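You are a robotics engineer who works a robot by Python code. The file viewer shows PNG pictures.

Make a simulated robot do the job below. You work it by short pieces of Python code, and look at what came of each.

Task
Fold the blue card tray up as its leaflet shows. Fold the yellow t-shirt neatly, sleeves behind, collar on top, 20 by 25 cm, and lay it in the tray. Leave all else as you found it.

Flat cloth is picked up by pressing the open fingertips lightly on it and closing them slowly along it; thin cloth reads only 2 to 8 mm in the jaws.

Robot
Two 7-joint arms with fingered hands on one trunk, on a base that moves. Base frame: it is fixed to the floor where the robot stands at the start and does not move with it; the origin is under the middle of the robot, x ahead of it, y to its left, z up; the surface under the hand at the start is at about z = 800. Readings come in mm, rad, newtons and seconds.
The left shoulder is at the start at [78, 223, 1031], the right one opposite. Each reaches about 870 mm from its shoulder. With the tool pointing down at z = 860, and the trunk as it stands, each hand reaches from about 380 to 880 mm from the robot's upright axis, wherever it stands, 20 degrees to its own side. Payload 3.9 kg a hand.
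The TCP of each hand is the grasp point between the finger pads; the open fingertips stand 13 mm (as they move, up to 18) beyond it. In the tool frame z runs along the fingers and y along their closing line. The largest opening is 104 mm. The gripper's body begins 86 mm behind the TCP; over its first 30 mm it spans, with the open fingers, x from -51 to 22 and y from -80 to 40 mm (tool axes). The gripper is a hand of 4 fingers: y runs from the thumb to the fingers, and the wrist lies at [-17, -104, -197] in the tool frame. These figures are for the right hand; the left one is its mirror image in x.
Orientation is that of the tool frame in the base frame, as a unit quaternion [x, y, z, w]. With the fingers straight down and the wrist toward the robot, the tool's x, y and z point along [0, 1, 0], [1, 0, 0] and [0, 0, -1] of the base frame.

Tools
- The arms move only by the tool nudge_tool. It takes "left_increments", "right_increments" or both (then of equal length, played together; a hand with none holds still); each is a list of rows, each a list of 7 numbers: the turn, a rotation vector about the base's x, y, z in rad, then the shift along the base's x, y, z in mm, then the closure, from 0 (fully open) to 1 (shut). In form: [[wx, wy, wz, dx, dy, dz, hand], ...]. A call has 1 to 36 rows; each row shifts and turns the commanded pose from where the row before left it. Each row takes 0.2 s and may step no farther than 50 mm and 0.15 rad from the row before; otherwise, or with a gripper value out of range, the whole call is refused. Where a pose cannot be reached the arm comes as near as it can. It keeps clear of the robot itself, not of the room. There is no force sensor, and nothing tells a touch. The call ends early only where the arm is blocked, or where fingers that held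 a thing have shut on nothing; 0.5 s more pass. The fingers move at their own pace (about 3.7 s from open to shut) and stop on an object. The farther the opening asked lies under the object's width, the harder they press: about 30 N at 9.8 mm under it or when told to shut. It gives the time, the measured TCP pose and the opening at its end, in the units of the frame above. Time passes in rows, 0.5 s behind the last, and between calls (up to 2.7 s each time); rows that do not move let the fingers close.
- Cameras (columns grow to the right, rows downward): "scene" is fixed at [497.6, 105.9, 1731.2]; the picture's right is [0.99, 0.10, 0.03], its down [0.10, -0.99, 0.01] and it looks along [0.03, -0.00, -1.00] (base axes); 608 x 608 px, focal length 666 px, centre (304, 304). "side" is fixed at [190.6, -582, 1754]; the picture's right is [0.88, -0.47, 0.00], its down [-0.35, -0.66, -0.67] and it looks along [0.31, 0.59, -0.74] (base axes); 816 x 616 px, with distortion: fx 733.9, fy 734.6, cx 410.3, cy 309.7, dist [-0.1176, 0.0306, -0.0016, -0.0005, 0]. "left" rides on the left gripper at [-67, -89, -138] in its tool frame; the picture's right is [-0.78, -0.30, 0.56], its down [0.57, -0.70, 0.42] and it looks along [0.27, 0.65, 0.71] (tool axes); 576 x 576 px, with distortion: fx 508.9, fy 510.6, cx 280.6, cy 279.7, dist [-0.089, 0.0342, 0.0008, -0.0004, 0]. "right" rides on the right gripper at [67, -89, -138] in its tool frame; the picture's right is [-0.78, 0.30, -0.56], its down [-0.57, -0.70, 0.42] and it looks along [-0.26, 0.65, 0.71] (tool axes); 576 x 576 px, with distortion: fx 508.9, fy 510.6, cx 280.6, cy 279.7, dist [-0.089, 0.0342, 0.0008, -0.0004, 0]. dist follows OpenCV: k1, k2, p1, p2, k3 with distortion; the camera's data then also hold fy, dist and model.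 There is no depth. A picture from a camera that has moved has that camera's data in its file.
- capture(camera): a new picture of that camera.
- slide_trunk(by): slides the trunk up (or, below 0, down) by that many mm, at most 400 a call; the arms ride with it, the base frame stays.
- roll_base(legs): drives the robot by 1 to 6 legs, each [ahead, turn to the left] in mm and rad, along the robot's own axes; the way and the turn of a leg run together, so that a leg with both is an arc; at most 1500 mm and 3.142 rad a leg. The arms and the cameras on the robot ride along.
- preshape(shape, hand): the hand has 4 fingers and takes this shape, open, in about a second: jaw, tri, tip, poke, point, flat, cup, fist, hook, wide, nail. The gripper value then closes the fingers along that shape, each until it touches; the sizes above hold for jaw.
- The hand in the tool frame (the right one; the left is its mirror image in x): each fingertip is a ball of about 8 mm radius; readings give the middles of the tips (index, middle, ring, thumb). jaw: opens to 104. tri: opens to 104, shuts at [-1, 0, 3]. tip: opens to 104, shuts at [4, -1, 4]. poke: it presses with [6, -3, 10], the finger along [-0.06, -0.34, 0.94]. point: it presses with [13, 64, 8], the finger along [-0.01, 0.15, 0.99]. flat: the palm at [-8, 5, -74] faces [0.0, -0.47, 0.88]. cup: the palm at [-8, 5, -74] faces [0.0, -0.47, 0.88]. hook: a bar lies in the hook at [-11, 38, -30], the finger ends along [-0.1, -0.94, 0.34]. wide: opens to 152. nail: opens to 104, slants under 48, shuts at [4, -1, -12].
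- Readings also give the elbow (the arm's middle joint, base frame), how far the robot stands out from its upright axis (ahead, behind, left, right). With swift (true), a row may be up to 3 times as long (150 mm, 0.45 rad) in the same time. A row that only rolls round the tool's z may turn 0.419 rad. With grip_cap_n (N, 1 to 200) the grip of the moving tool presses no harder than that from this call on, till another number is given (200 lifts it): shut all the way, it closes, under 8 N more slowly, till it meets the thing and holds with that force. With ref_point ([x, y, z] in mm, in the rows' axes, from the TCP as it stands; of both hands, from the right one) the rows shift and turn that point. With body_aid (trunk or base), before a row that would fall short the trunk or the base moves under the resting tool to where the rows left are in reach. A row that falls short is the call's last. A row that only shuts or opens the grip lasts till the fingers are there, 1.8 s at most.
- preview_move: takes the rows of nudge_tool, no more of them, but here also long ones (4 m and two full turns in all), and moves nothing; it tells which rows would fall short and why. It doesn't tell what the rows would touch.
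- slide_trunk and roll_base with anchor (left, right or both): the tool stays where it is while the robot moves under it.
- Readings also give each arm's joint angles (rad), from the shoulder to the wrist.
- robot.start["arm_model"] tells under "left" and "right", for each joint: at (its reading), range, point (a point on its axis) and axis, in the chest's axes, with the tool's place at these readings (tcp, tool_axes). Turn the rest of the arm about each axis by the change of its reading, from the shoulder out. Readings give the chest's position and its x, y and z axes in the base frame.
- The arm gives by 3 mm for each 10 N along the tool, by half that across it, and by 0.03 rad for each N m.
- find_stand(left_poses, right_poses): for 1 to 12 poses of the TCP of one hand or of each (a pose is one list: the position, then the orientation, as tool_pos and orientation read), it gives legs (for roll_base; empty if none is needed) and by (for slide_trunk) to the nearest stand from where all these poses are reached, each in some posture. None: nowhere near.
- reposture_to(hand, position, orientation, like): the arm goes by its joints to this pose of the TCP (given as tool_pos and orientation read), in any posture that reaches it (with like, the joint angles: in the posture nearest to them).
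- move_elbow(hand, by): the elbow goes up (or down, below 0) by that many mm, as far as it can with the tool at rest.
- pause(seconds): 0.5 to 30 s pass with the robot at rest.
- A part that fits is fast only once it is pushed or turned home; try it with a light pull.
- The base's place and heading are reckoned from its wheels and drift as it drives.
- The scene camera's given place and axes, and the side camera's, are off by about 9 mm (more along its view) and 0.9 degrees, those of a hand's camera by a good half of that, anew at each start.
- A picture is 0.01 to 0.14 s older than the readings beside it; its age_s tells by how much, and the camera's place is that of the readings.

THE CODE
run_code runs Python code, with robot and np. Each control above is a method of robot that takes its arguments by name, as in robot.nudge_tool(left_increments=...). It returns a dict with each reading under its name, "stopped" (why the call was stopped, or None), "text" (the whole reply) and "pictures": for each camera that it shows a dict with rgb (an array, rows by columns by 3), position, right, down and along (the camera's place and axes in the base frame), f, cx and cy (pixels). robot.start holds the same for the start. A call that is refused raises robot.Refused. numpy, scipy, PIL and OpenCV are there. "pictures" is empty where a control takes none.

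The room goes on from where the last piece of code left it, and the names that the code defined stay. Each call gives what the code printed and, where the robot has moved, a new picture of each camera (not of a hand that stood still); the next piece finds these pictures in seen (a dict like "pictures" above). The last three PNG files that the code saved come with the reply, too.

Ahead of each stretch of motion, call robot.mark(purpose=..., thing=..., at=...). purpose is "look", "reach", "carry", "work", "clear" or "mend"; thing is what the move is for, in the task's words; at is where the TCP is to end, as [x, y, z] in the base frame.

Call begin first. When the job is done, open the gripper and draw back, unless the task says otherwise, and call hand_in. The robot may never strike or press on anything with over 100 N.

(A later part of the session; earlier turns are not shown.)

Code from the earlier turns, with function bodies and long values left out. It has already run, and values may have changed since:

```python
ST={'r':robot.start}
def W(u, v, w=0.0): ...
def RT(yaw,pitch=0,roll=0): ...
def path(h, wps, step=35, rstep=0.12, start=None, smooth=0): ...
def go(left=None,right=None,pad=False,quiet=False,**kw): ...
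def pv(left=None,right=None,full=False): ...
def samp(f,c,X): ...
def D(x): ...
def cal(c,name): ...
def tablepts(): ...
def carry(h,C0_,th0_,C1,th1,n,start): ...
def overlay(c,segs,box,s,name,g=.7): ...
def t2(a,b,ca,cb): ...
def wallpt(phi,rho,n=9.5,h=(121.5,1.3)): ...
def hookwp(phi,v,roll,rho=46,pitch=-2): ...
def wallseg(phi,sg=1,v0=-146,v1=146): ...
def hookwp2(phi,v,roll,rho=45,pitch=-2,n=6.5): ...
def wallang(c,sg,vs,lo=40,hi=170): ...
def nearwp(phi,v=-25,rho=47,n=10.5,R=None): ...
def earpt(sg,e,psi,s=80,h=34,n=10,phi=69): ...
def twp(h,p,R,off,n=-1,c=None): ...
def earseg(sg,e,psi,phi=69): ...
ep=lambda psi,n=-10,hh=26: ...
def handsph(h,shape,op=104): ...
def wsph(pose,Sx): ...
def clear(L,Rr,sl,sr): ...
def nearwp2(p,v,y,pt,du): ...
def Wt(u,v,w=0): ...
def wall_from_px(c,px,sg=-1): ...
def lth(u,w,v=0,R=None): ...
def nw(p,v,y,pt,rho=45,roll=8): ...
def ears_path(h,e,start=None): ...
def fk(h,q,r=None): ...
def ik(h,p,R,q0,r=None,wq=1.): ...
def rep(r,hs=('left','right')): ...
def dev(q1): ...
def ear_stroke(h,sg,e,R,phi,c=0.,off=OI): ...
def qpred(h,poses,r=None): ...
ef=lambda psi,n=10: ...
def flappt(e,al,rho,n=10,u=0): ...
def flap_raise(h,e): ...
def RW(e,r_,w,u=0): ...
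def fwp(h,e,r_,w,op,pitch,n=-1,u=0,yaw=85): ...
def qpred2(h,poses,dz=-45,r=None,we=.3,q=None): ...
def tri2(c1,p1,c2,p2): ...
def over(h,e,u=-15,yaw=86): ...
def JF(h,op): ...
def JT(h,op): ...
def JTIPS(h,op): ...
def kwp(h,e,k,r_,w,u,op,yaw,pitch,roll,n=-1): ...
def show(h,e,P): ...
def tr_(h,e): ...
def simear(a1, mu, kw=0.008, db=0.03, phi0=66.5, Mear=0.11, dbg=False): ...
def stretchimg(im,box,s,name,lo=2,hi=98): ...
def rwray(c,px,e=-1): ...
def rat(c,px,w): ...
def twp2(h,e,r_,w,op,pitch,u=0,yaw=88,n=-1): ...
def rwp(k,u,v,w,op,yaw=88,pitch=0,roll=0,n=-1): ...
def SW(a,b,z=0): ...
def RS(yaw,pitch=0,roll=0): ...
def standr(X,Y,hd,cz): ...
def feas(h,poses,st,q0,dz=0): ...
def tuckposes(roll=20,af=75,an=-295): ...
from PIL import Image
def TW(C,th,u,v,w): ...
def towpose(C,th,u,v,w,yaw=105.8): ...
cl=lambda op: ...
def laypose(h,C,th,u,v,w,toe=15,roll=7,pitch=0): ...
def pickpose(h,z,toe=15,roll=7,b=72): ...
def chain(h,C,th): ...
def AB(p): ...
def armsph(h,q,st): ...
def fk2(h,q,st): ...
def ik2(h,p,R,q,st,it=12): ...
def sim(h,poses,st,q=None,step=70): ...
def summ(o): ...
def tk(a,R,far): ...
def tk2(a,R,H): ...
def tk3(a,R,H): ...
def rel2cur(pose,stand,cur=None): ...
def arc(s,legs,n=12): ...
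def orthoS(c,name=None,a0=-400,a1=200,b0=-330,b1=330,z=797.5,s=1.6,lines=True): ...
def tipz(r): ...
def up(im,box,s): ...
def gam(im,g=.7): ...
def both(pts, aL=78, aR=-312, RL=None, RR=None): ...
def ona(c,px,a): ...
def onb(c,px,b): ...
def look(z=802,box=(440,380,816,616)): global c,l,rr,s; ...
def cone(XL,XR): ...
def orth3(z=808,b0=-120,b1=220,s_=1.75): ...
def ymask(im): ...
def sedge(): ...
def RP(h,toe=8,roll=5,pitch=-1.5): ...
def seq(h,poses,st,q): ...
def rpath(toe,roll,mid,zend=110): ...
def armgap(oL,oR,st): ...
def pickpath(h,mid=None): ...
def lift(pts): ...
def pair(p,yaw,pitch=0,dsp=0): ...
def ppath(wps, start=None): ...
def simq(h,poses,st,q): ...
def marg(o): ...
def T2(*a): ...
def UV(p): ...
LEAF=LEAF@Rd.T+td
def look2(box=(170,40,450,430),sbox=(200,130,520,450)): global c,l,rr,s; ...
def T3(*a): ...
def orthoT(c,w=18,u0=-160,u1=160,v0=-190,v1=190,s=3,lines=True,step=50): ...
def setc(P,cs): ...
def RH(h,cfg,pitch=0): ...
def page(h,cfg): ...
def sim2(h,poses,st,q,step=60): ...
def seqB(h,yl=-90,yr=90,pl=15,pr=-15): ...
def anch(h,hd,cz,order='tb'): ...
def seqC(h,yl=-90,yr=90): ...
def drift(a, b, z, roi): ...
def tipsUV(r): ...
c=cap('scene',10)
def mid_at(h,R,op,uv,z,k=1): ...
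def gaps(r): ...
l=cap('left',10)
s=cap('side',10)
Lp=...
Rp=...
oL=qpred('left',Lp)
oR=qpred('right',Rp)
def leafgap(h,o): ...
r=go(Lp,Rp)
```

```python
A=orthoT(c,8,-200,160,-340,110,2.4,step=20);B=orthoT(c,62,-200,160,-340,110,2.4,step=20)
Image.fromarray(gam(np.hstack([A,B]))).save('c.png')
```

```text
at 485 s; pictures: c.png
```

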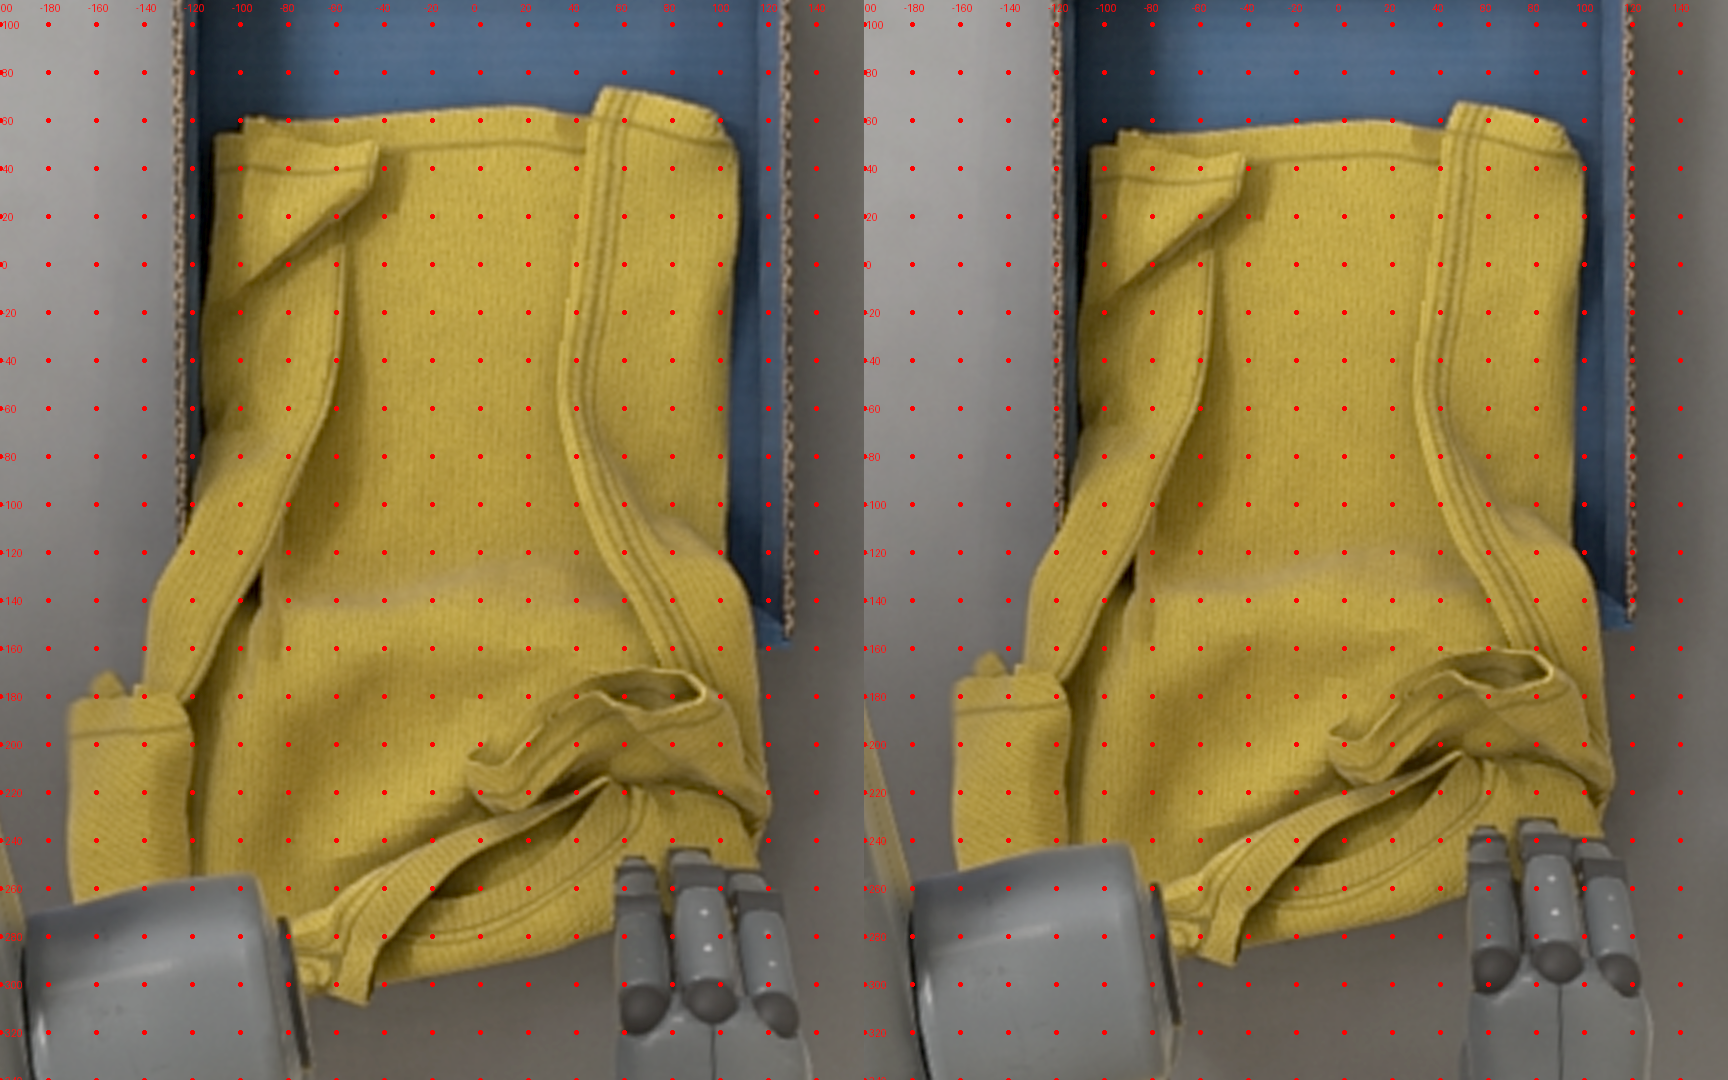

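```python
robot.mark(purpose='mend',thing='yellow t-shirt: lay its top half face down outside the tray',at=W(-114,-305,20).round().tolist())
Lp=path('left',[(W(-110,-296,52),RT(-90,10),None,-2),(W(-113,-304,20),RT(-90,6),None,-3)])
Rp=path('right',[(W(69,-256,48),RT(90,-30),None,-2),(W(68,-260,24),RT(90,-26),None,-3)])
r=go(Lp,Rp);tipsUV(r);look2((170,140,450,530),(260,200,580,520))
A=orthoT(c,8,-220,160,-380,110,2.2,step=20);B=orthoT(s,8,-220,160,-380,110,2.2,step=20)
Image.fromarray(gam(np.hstack([A,B]))).save('c.png')
```

```text
left [454.1, -189.3, 818.3] err [1.3 0.4 0.9] [ 0.006 -0.004 -0.002] open 6.7 q [1.67, 0.38, -1.83, 1.91, 1.57, -0.48, -0.14] elbow [310.9, 153.9, 1211.9]
right [624.6, -124.2, 821.0] err [-1.9 -1.7 -0.4] [0.001 0.003 0.01 ] open 6.3 q [0.46, 1.27, -0.76, 1.78, 2.37, -0.66, -1.35] elbow [459.9, -544.9, 1094.9]
t 486.9 stopped None chest [72.8, -204.6, 1171.2] []
left tips u,v,z [[-120.2, -315.6, 813.0], [-100.7, -314.9, 814.6], [-81.4, -310.9, 817.1], [-112.3, -300.9, 818.9]]
right tips u,v,z [[57.6, -251.2, 822.1], [76.9, -250.4, 822.8], [95.1, -255.5, 822.4], [65.3, -266.1, 817.2]]
at 487 s; pictures: scene, right, left, side, a.png, b.png, c.png
```

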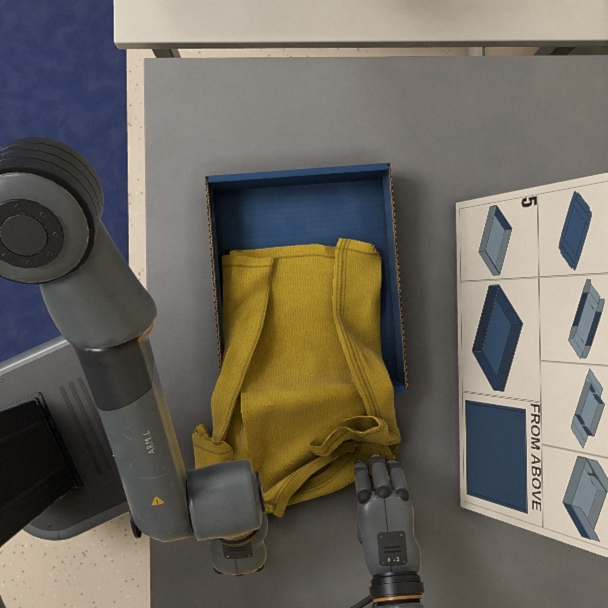

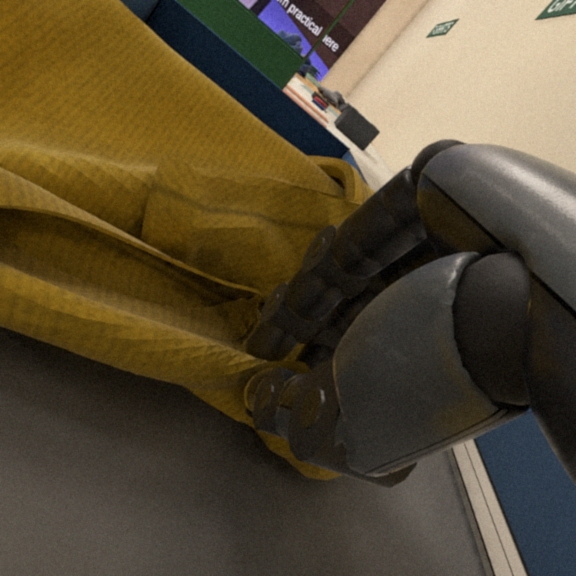

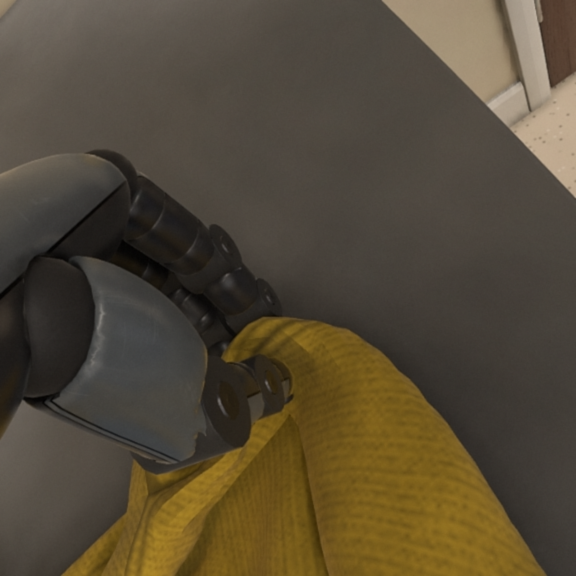

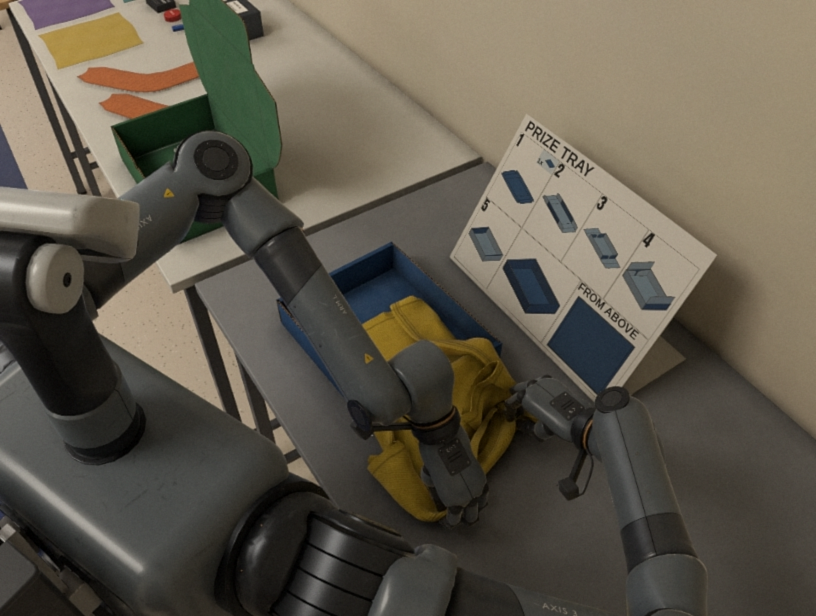

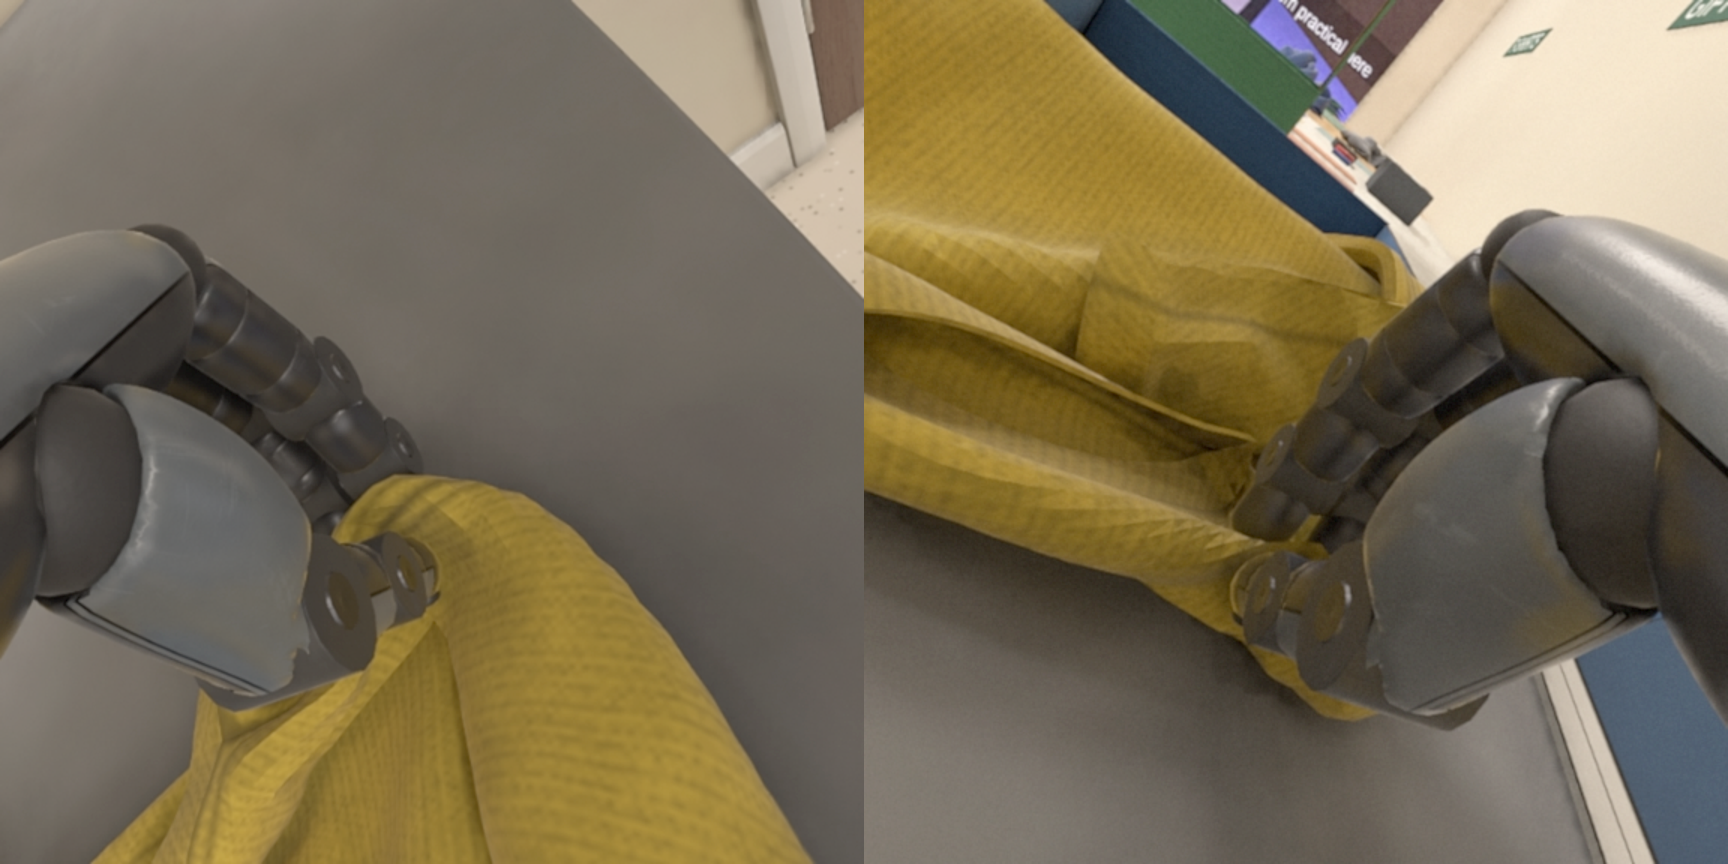

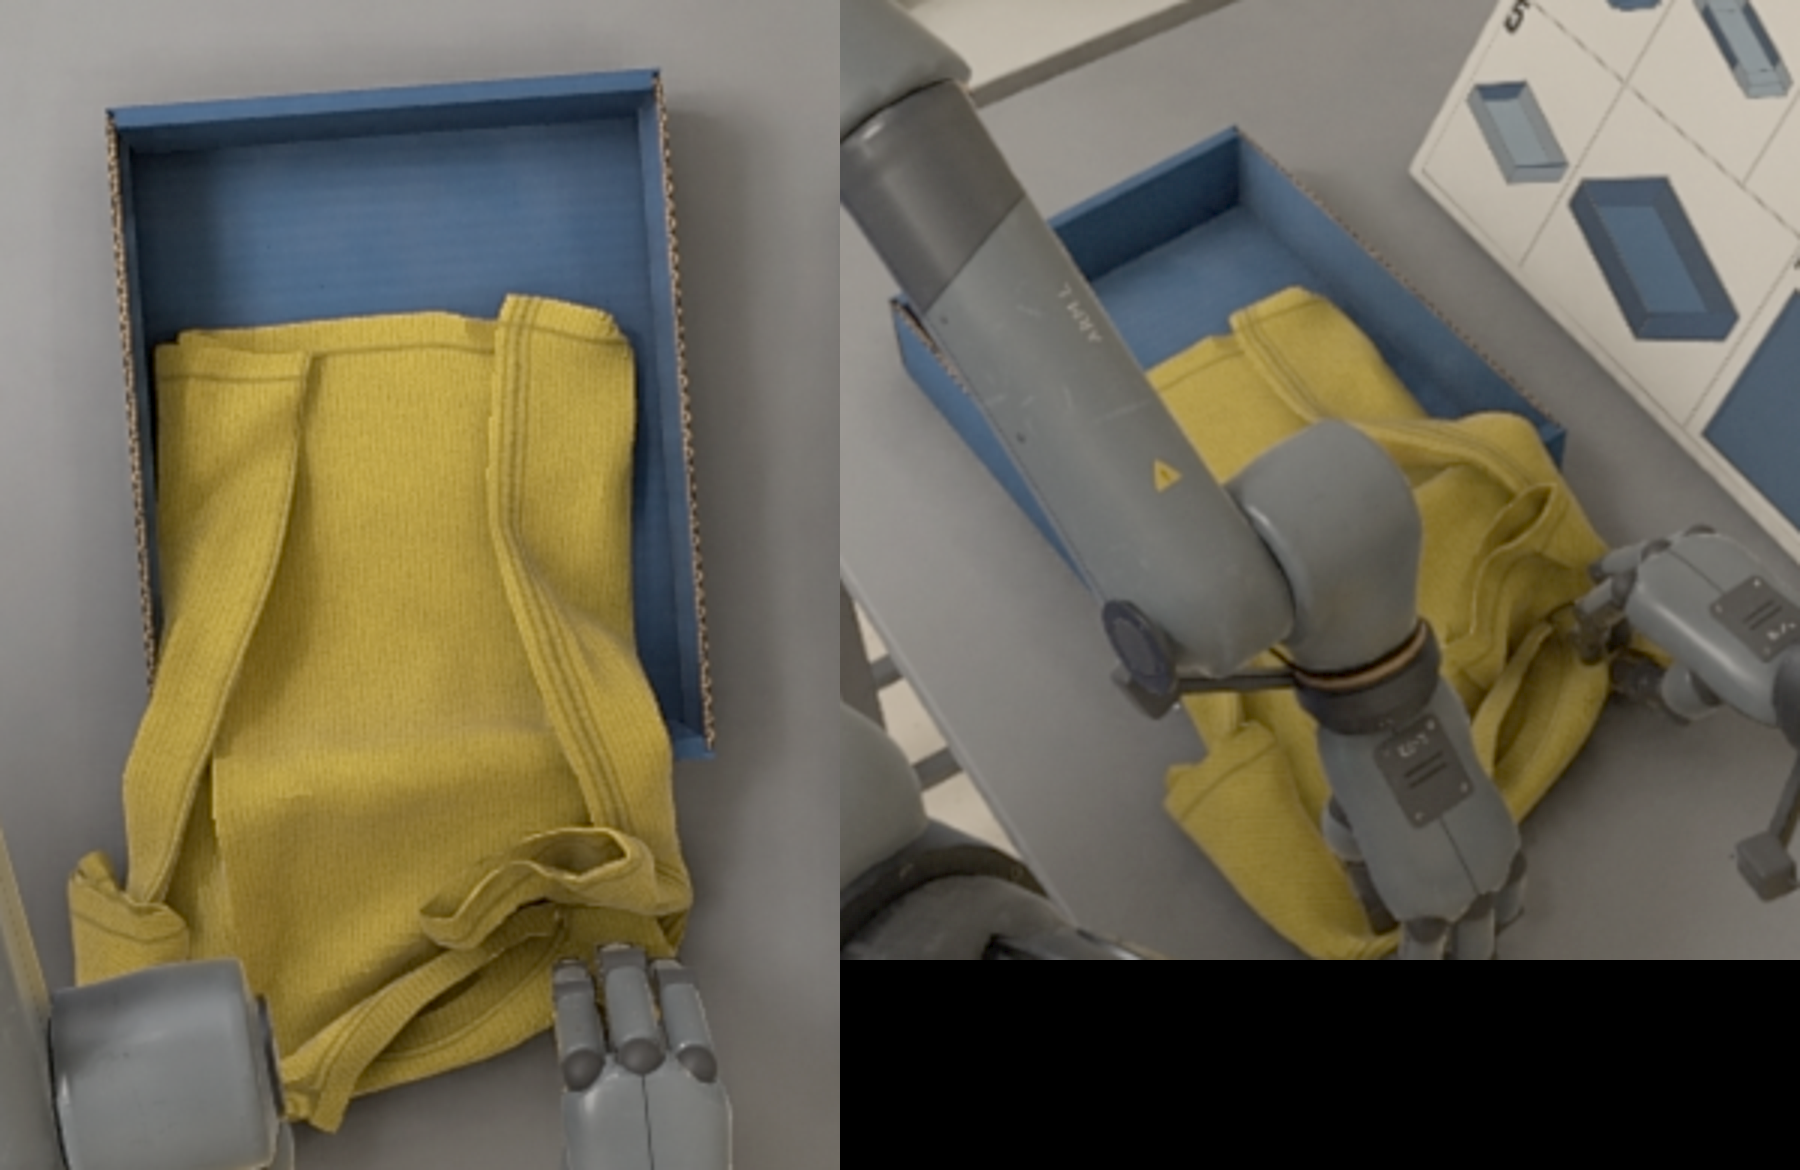

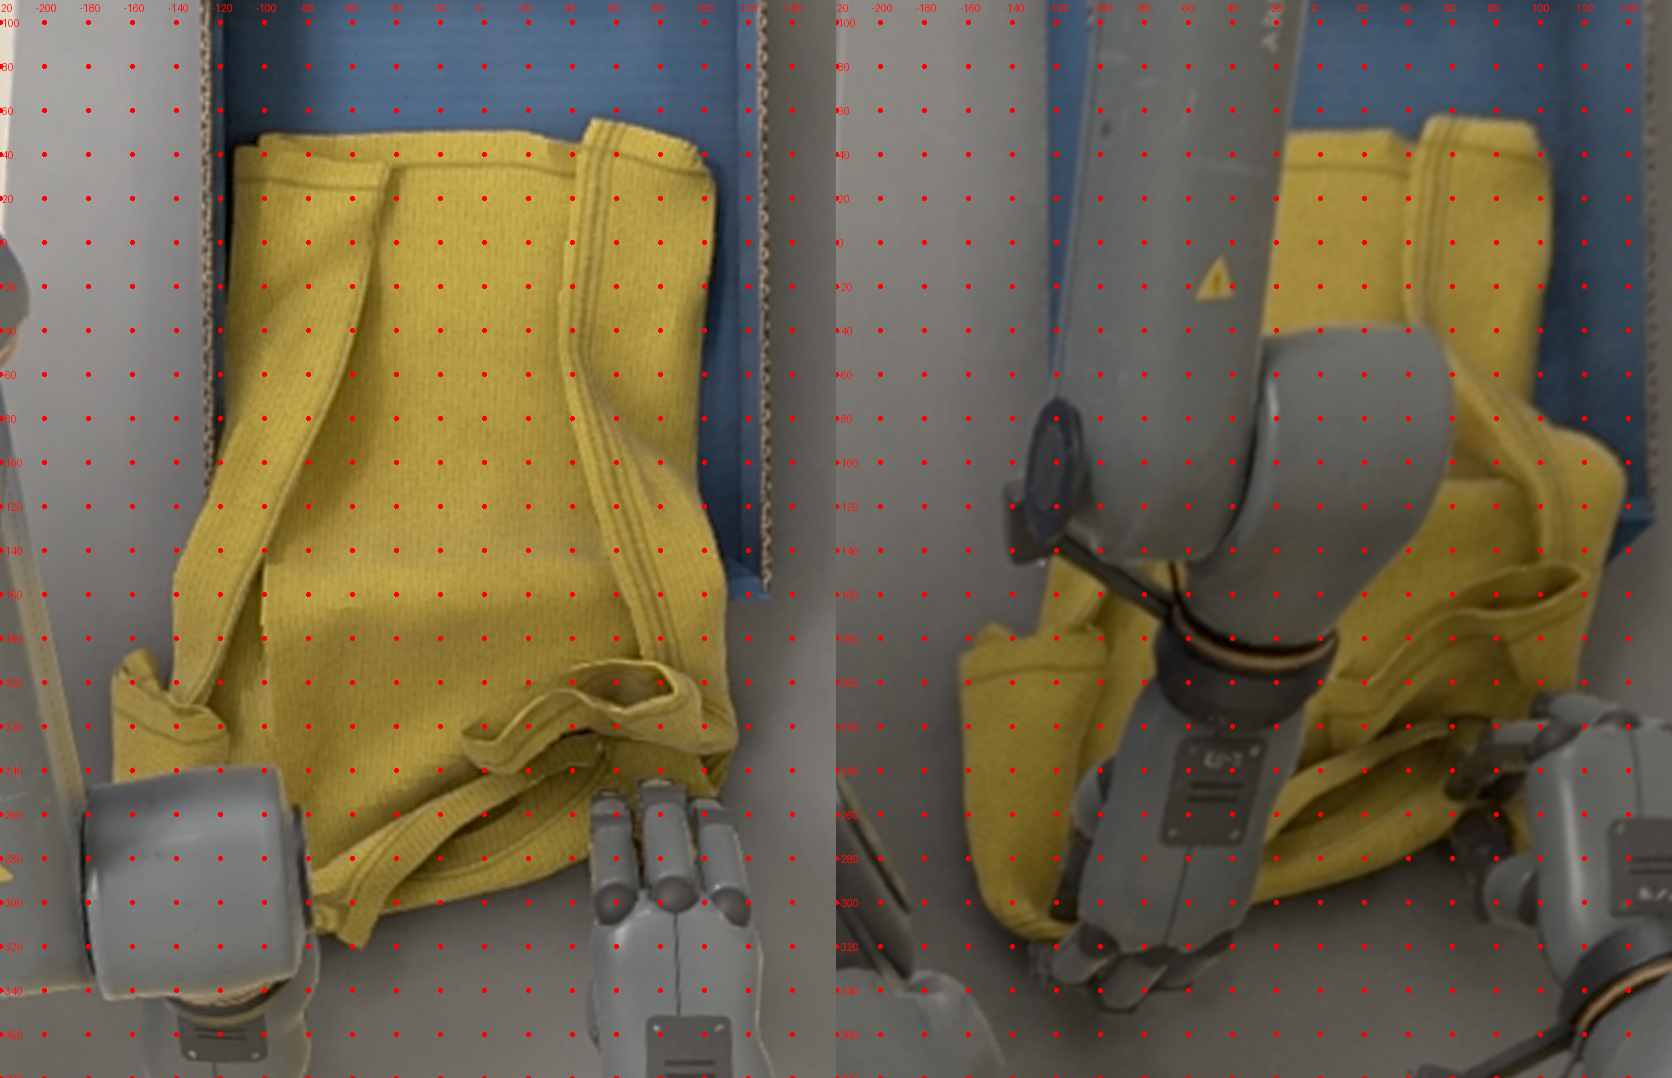

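```python
robot.mark(purpose='mend',thing='yellow t-shirt: let go of the left shoulder, reach for its sleeve',at=W(-150,-255,110).round().tolist())
Lp=path('left',[(W(-113,-304,19),None,cl(16),-1),(W(-116,-306,22),None,cl(40),-4),(W(-122,-304,65),RT(-90,2),cl(50),-2),(W(-150,-255,110),RT(-90,0),cl(56),-3)])
o=qpred('left',Lp)
r=go(Lp,None);look2((170,140,450,530),(260,200,580,560))
A=orthoT(c,8,-260,160,-400,110,2,step=20);B=orthoT(s,8,-260,160,-400,110,2,step=20)
Image.fromarray(gam(np.hstack([A,B]))).save('c.png')
```

```text
left qmin [1.67, 0.38, -1.83, 1.91, 1.57, -0.49, -0.24, 0.0] 
     qmax [1.72, 0.75, -1.72, 2.25, 1.72, -0.47, -0.12, 0.0]
left [408.0, -146.8, 907.3] err [-1.7 -0.9 -0.1] [ 0.004 -0.002  0.002] open 53.8 q [1.74, 0.75, -1.73, 2.26, 1.71, -0.48, -0.23] elbow [249.0, 227.9, 1262.0]
t 489.8 stopped None chest [72.8, -205.1, 1170.4] []
at 490 s; pictures: scene, left, side, a.png, b.png, c.png
```

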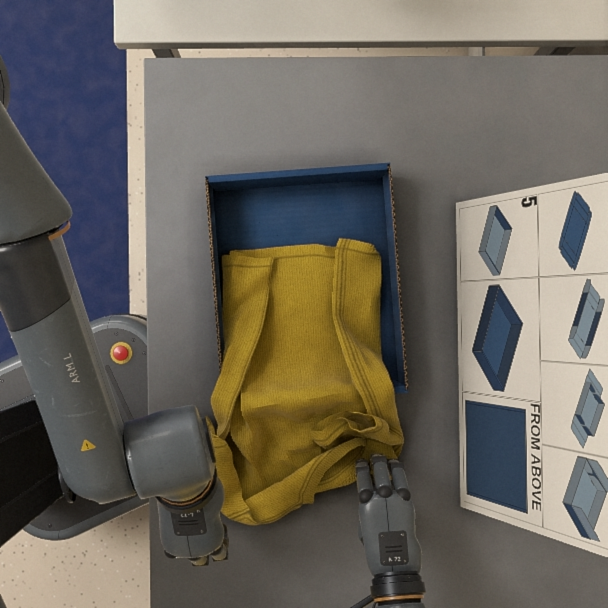

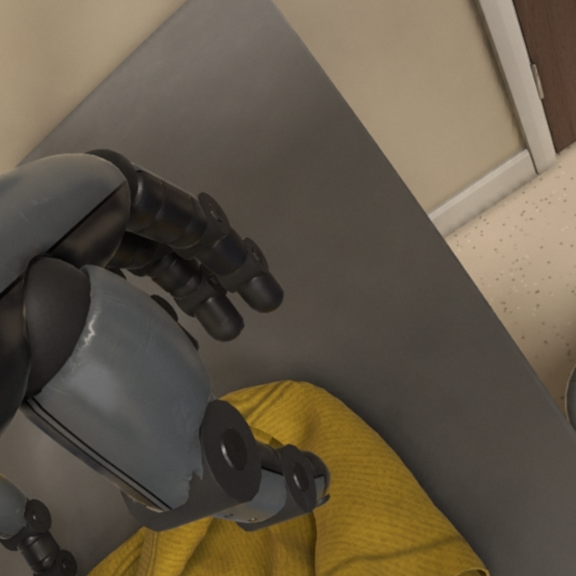

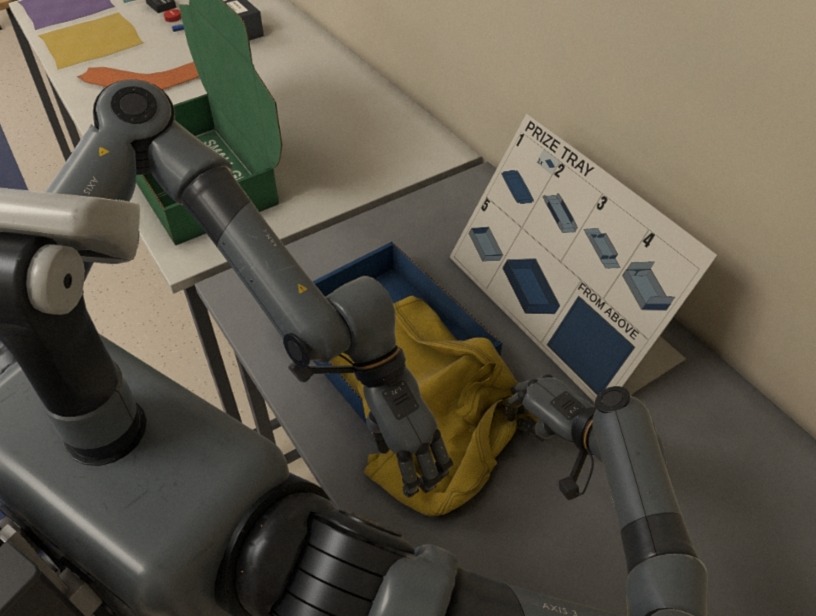

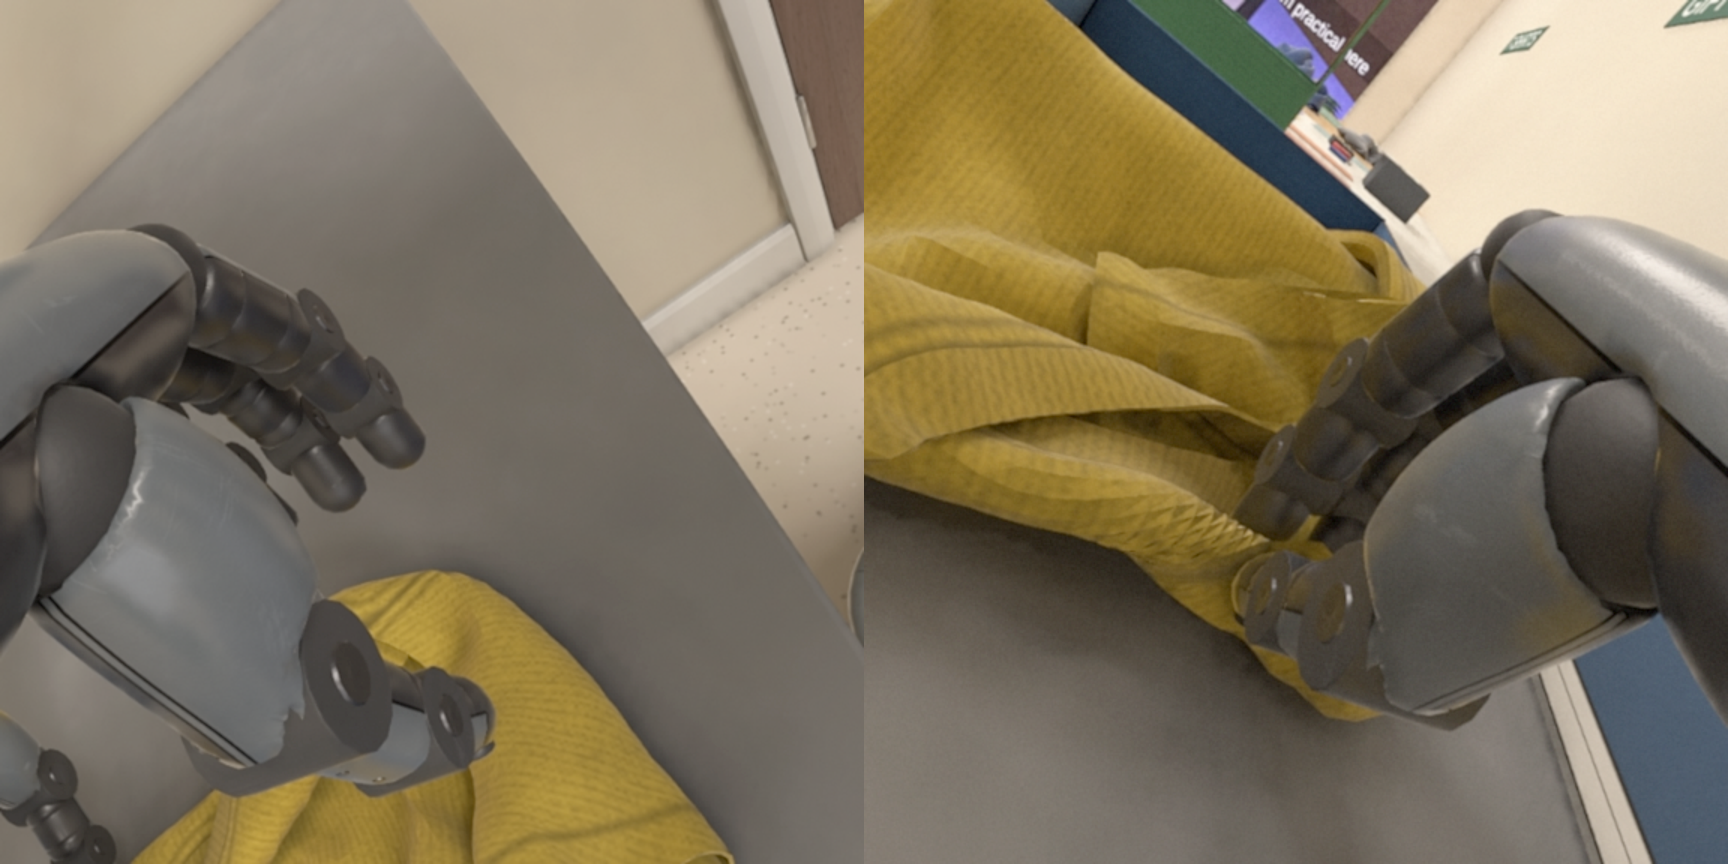

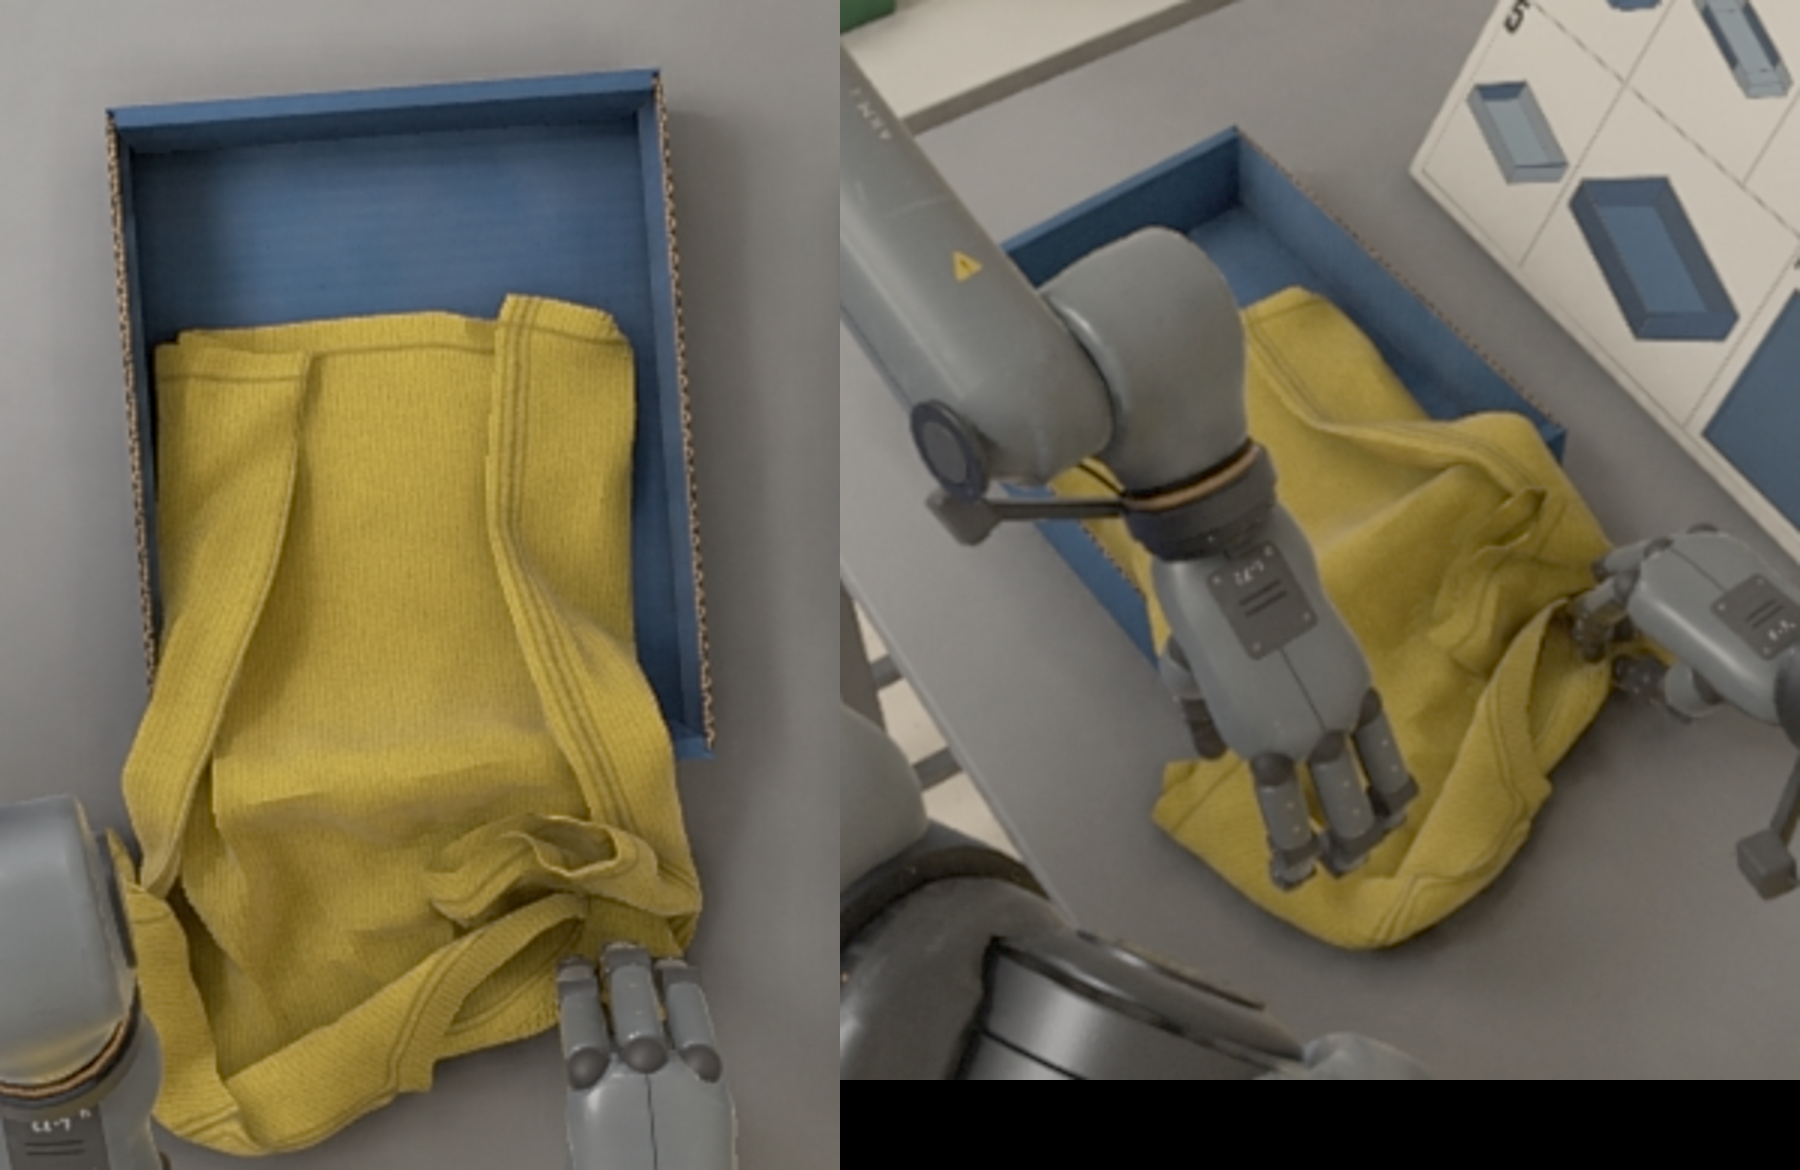

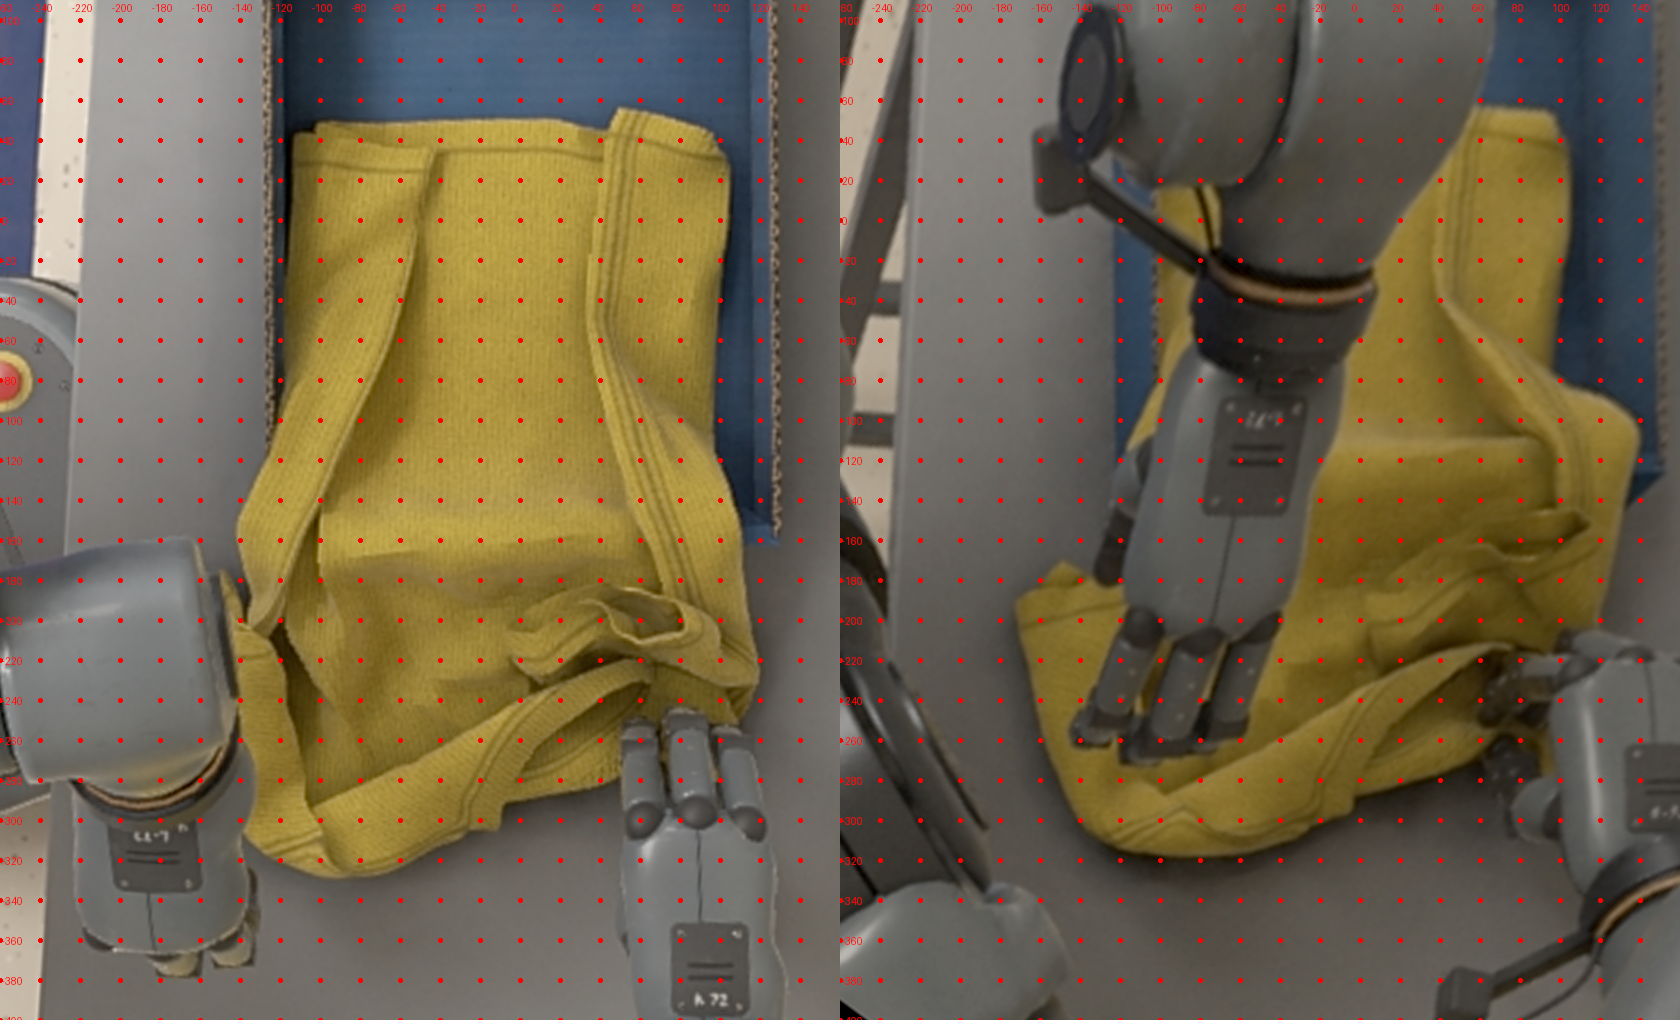

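```python
robot.mark(purpose='mend',thing='yellow t-shirt: reach for the left hem flap',at=W(-63,27,45).round().tolist())
Lp=path('left',[(W(-120,-170,135),RT(-90,0),cl(48),-2),(W(-75,-30,105),None,cl(32),-4),(W(-63,22,62),RT(-90,-2),cl(28),-2),(W(-63,27,42),None,None,-1)],smooth=1)
o=qpred('left',Lp)
r=go(Lp,None);tipsUV(r);look2((170,140,450,530),(260,200,580,560))
A=orthoT(l,6,-130,30,-60,100,5,step=20);B=orthoT(c,8,-220,160,-400,-100,800/300,step=20)
Image.fromarray(gam(np.hstack([A,B[:800]]))).save('c.png')
```

```text
left qmin [1.29, 0.88, -1.64, 1.71, 1.89, -0.99, -1.38, 0.0] 
     qmax [1.67, 1.13, -1.49, 2.24, 2.26, -0.6, -0.46, 0.01]
left [458.7, 143.8, 839.1] err [-0.7 -1.2 -0.3] [ 0.001  0.002 -0.   ] open 28.8 q [1.29, 1.09, -1.49, 1.71, 2.25, -0.99, -1.37] elbow [146.1, 303.8, 1181.0]
t 492.2 stopped None chest [73.0, -205.2, 1170.6] []
left tips u,v,z [[-72.6, 4.7, 835.3], [-52.2, 3.3, 835.8], [-32.4, 4.7, 838.9], [-64.7, 48.1, 836.6]]
right tips u,v,z [[59.9, -251.2, 821.7], [79.2, -250.4, 822.4], [97.5, -255.6, 822.0], [67.6, -266.1, 816.8]]
at 492 s; pictures: scene, left, side, a.png, b.png, c.png
```

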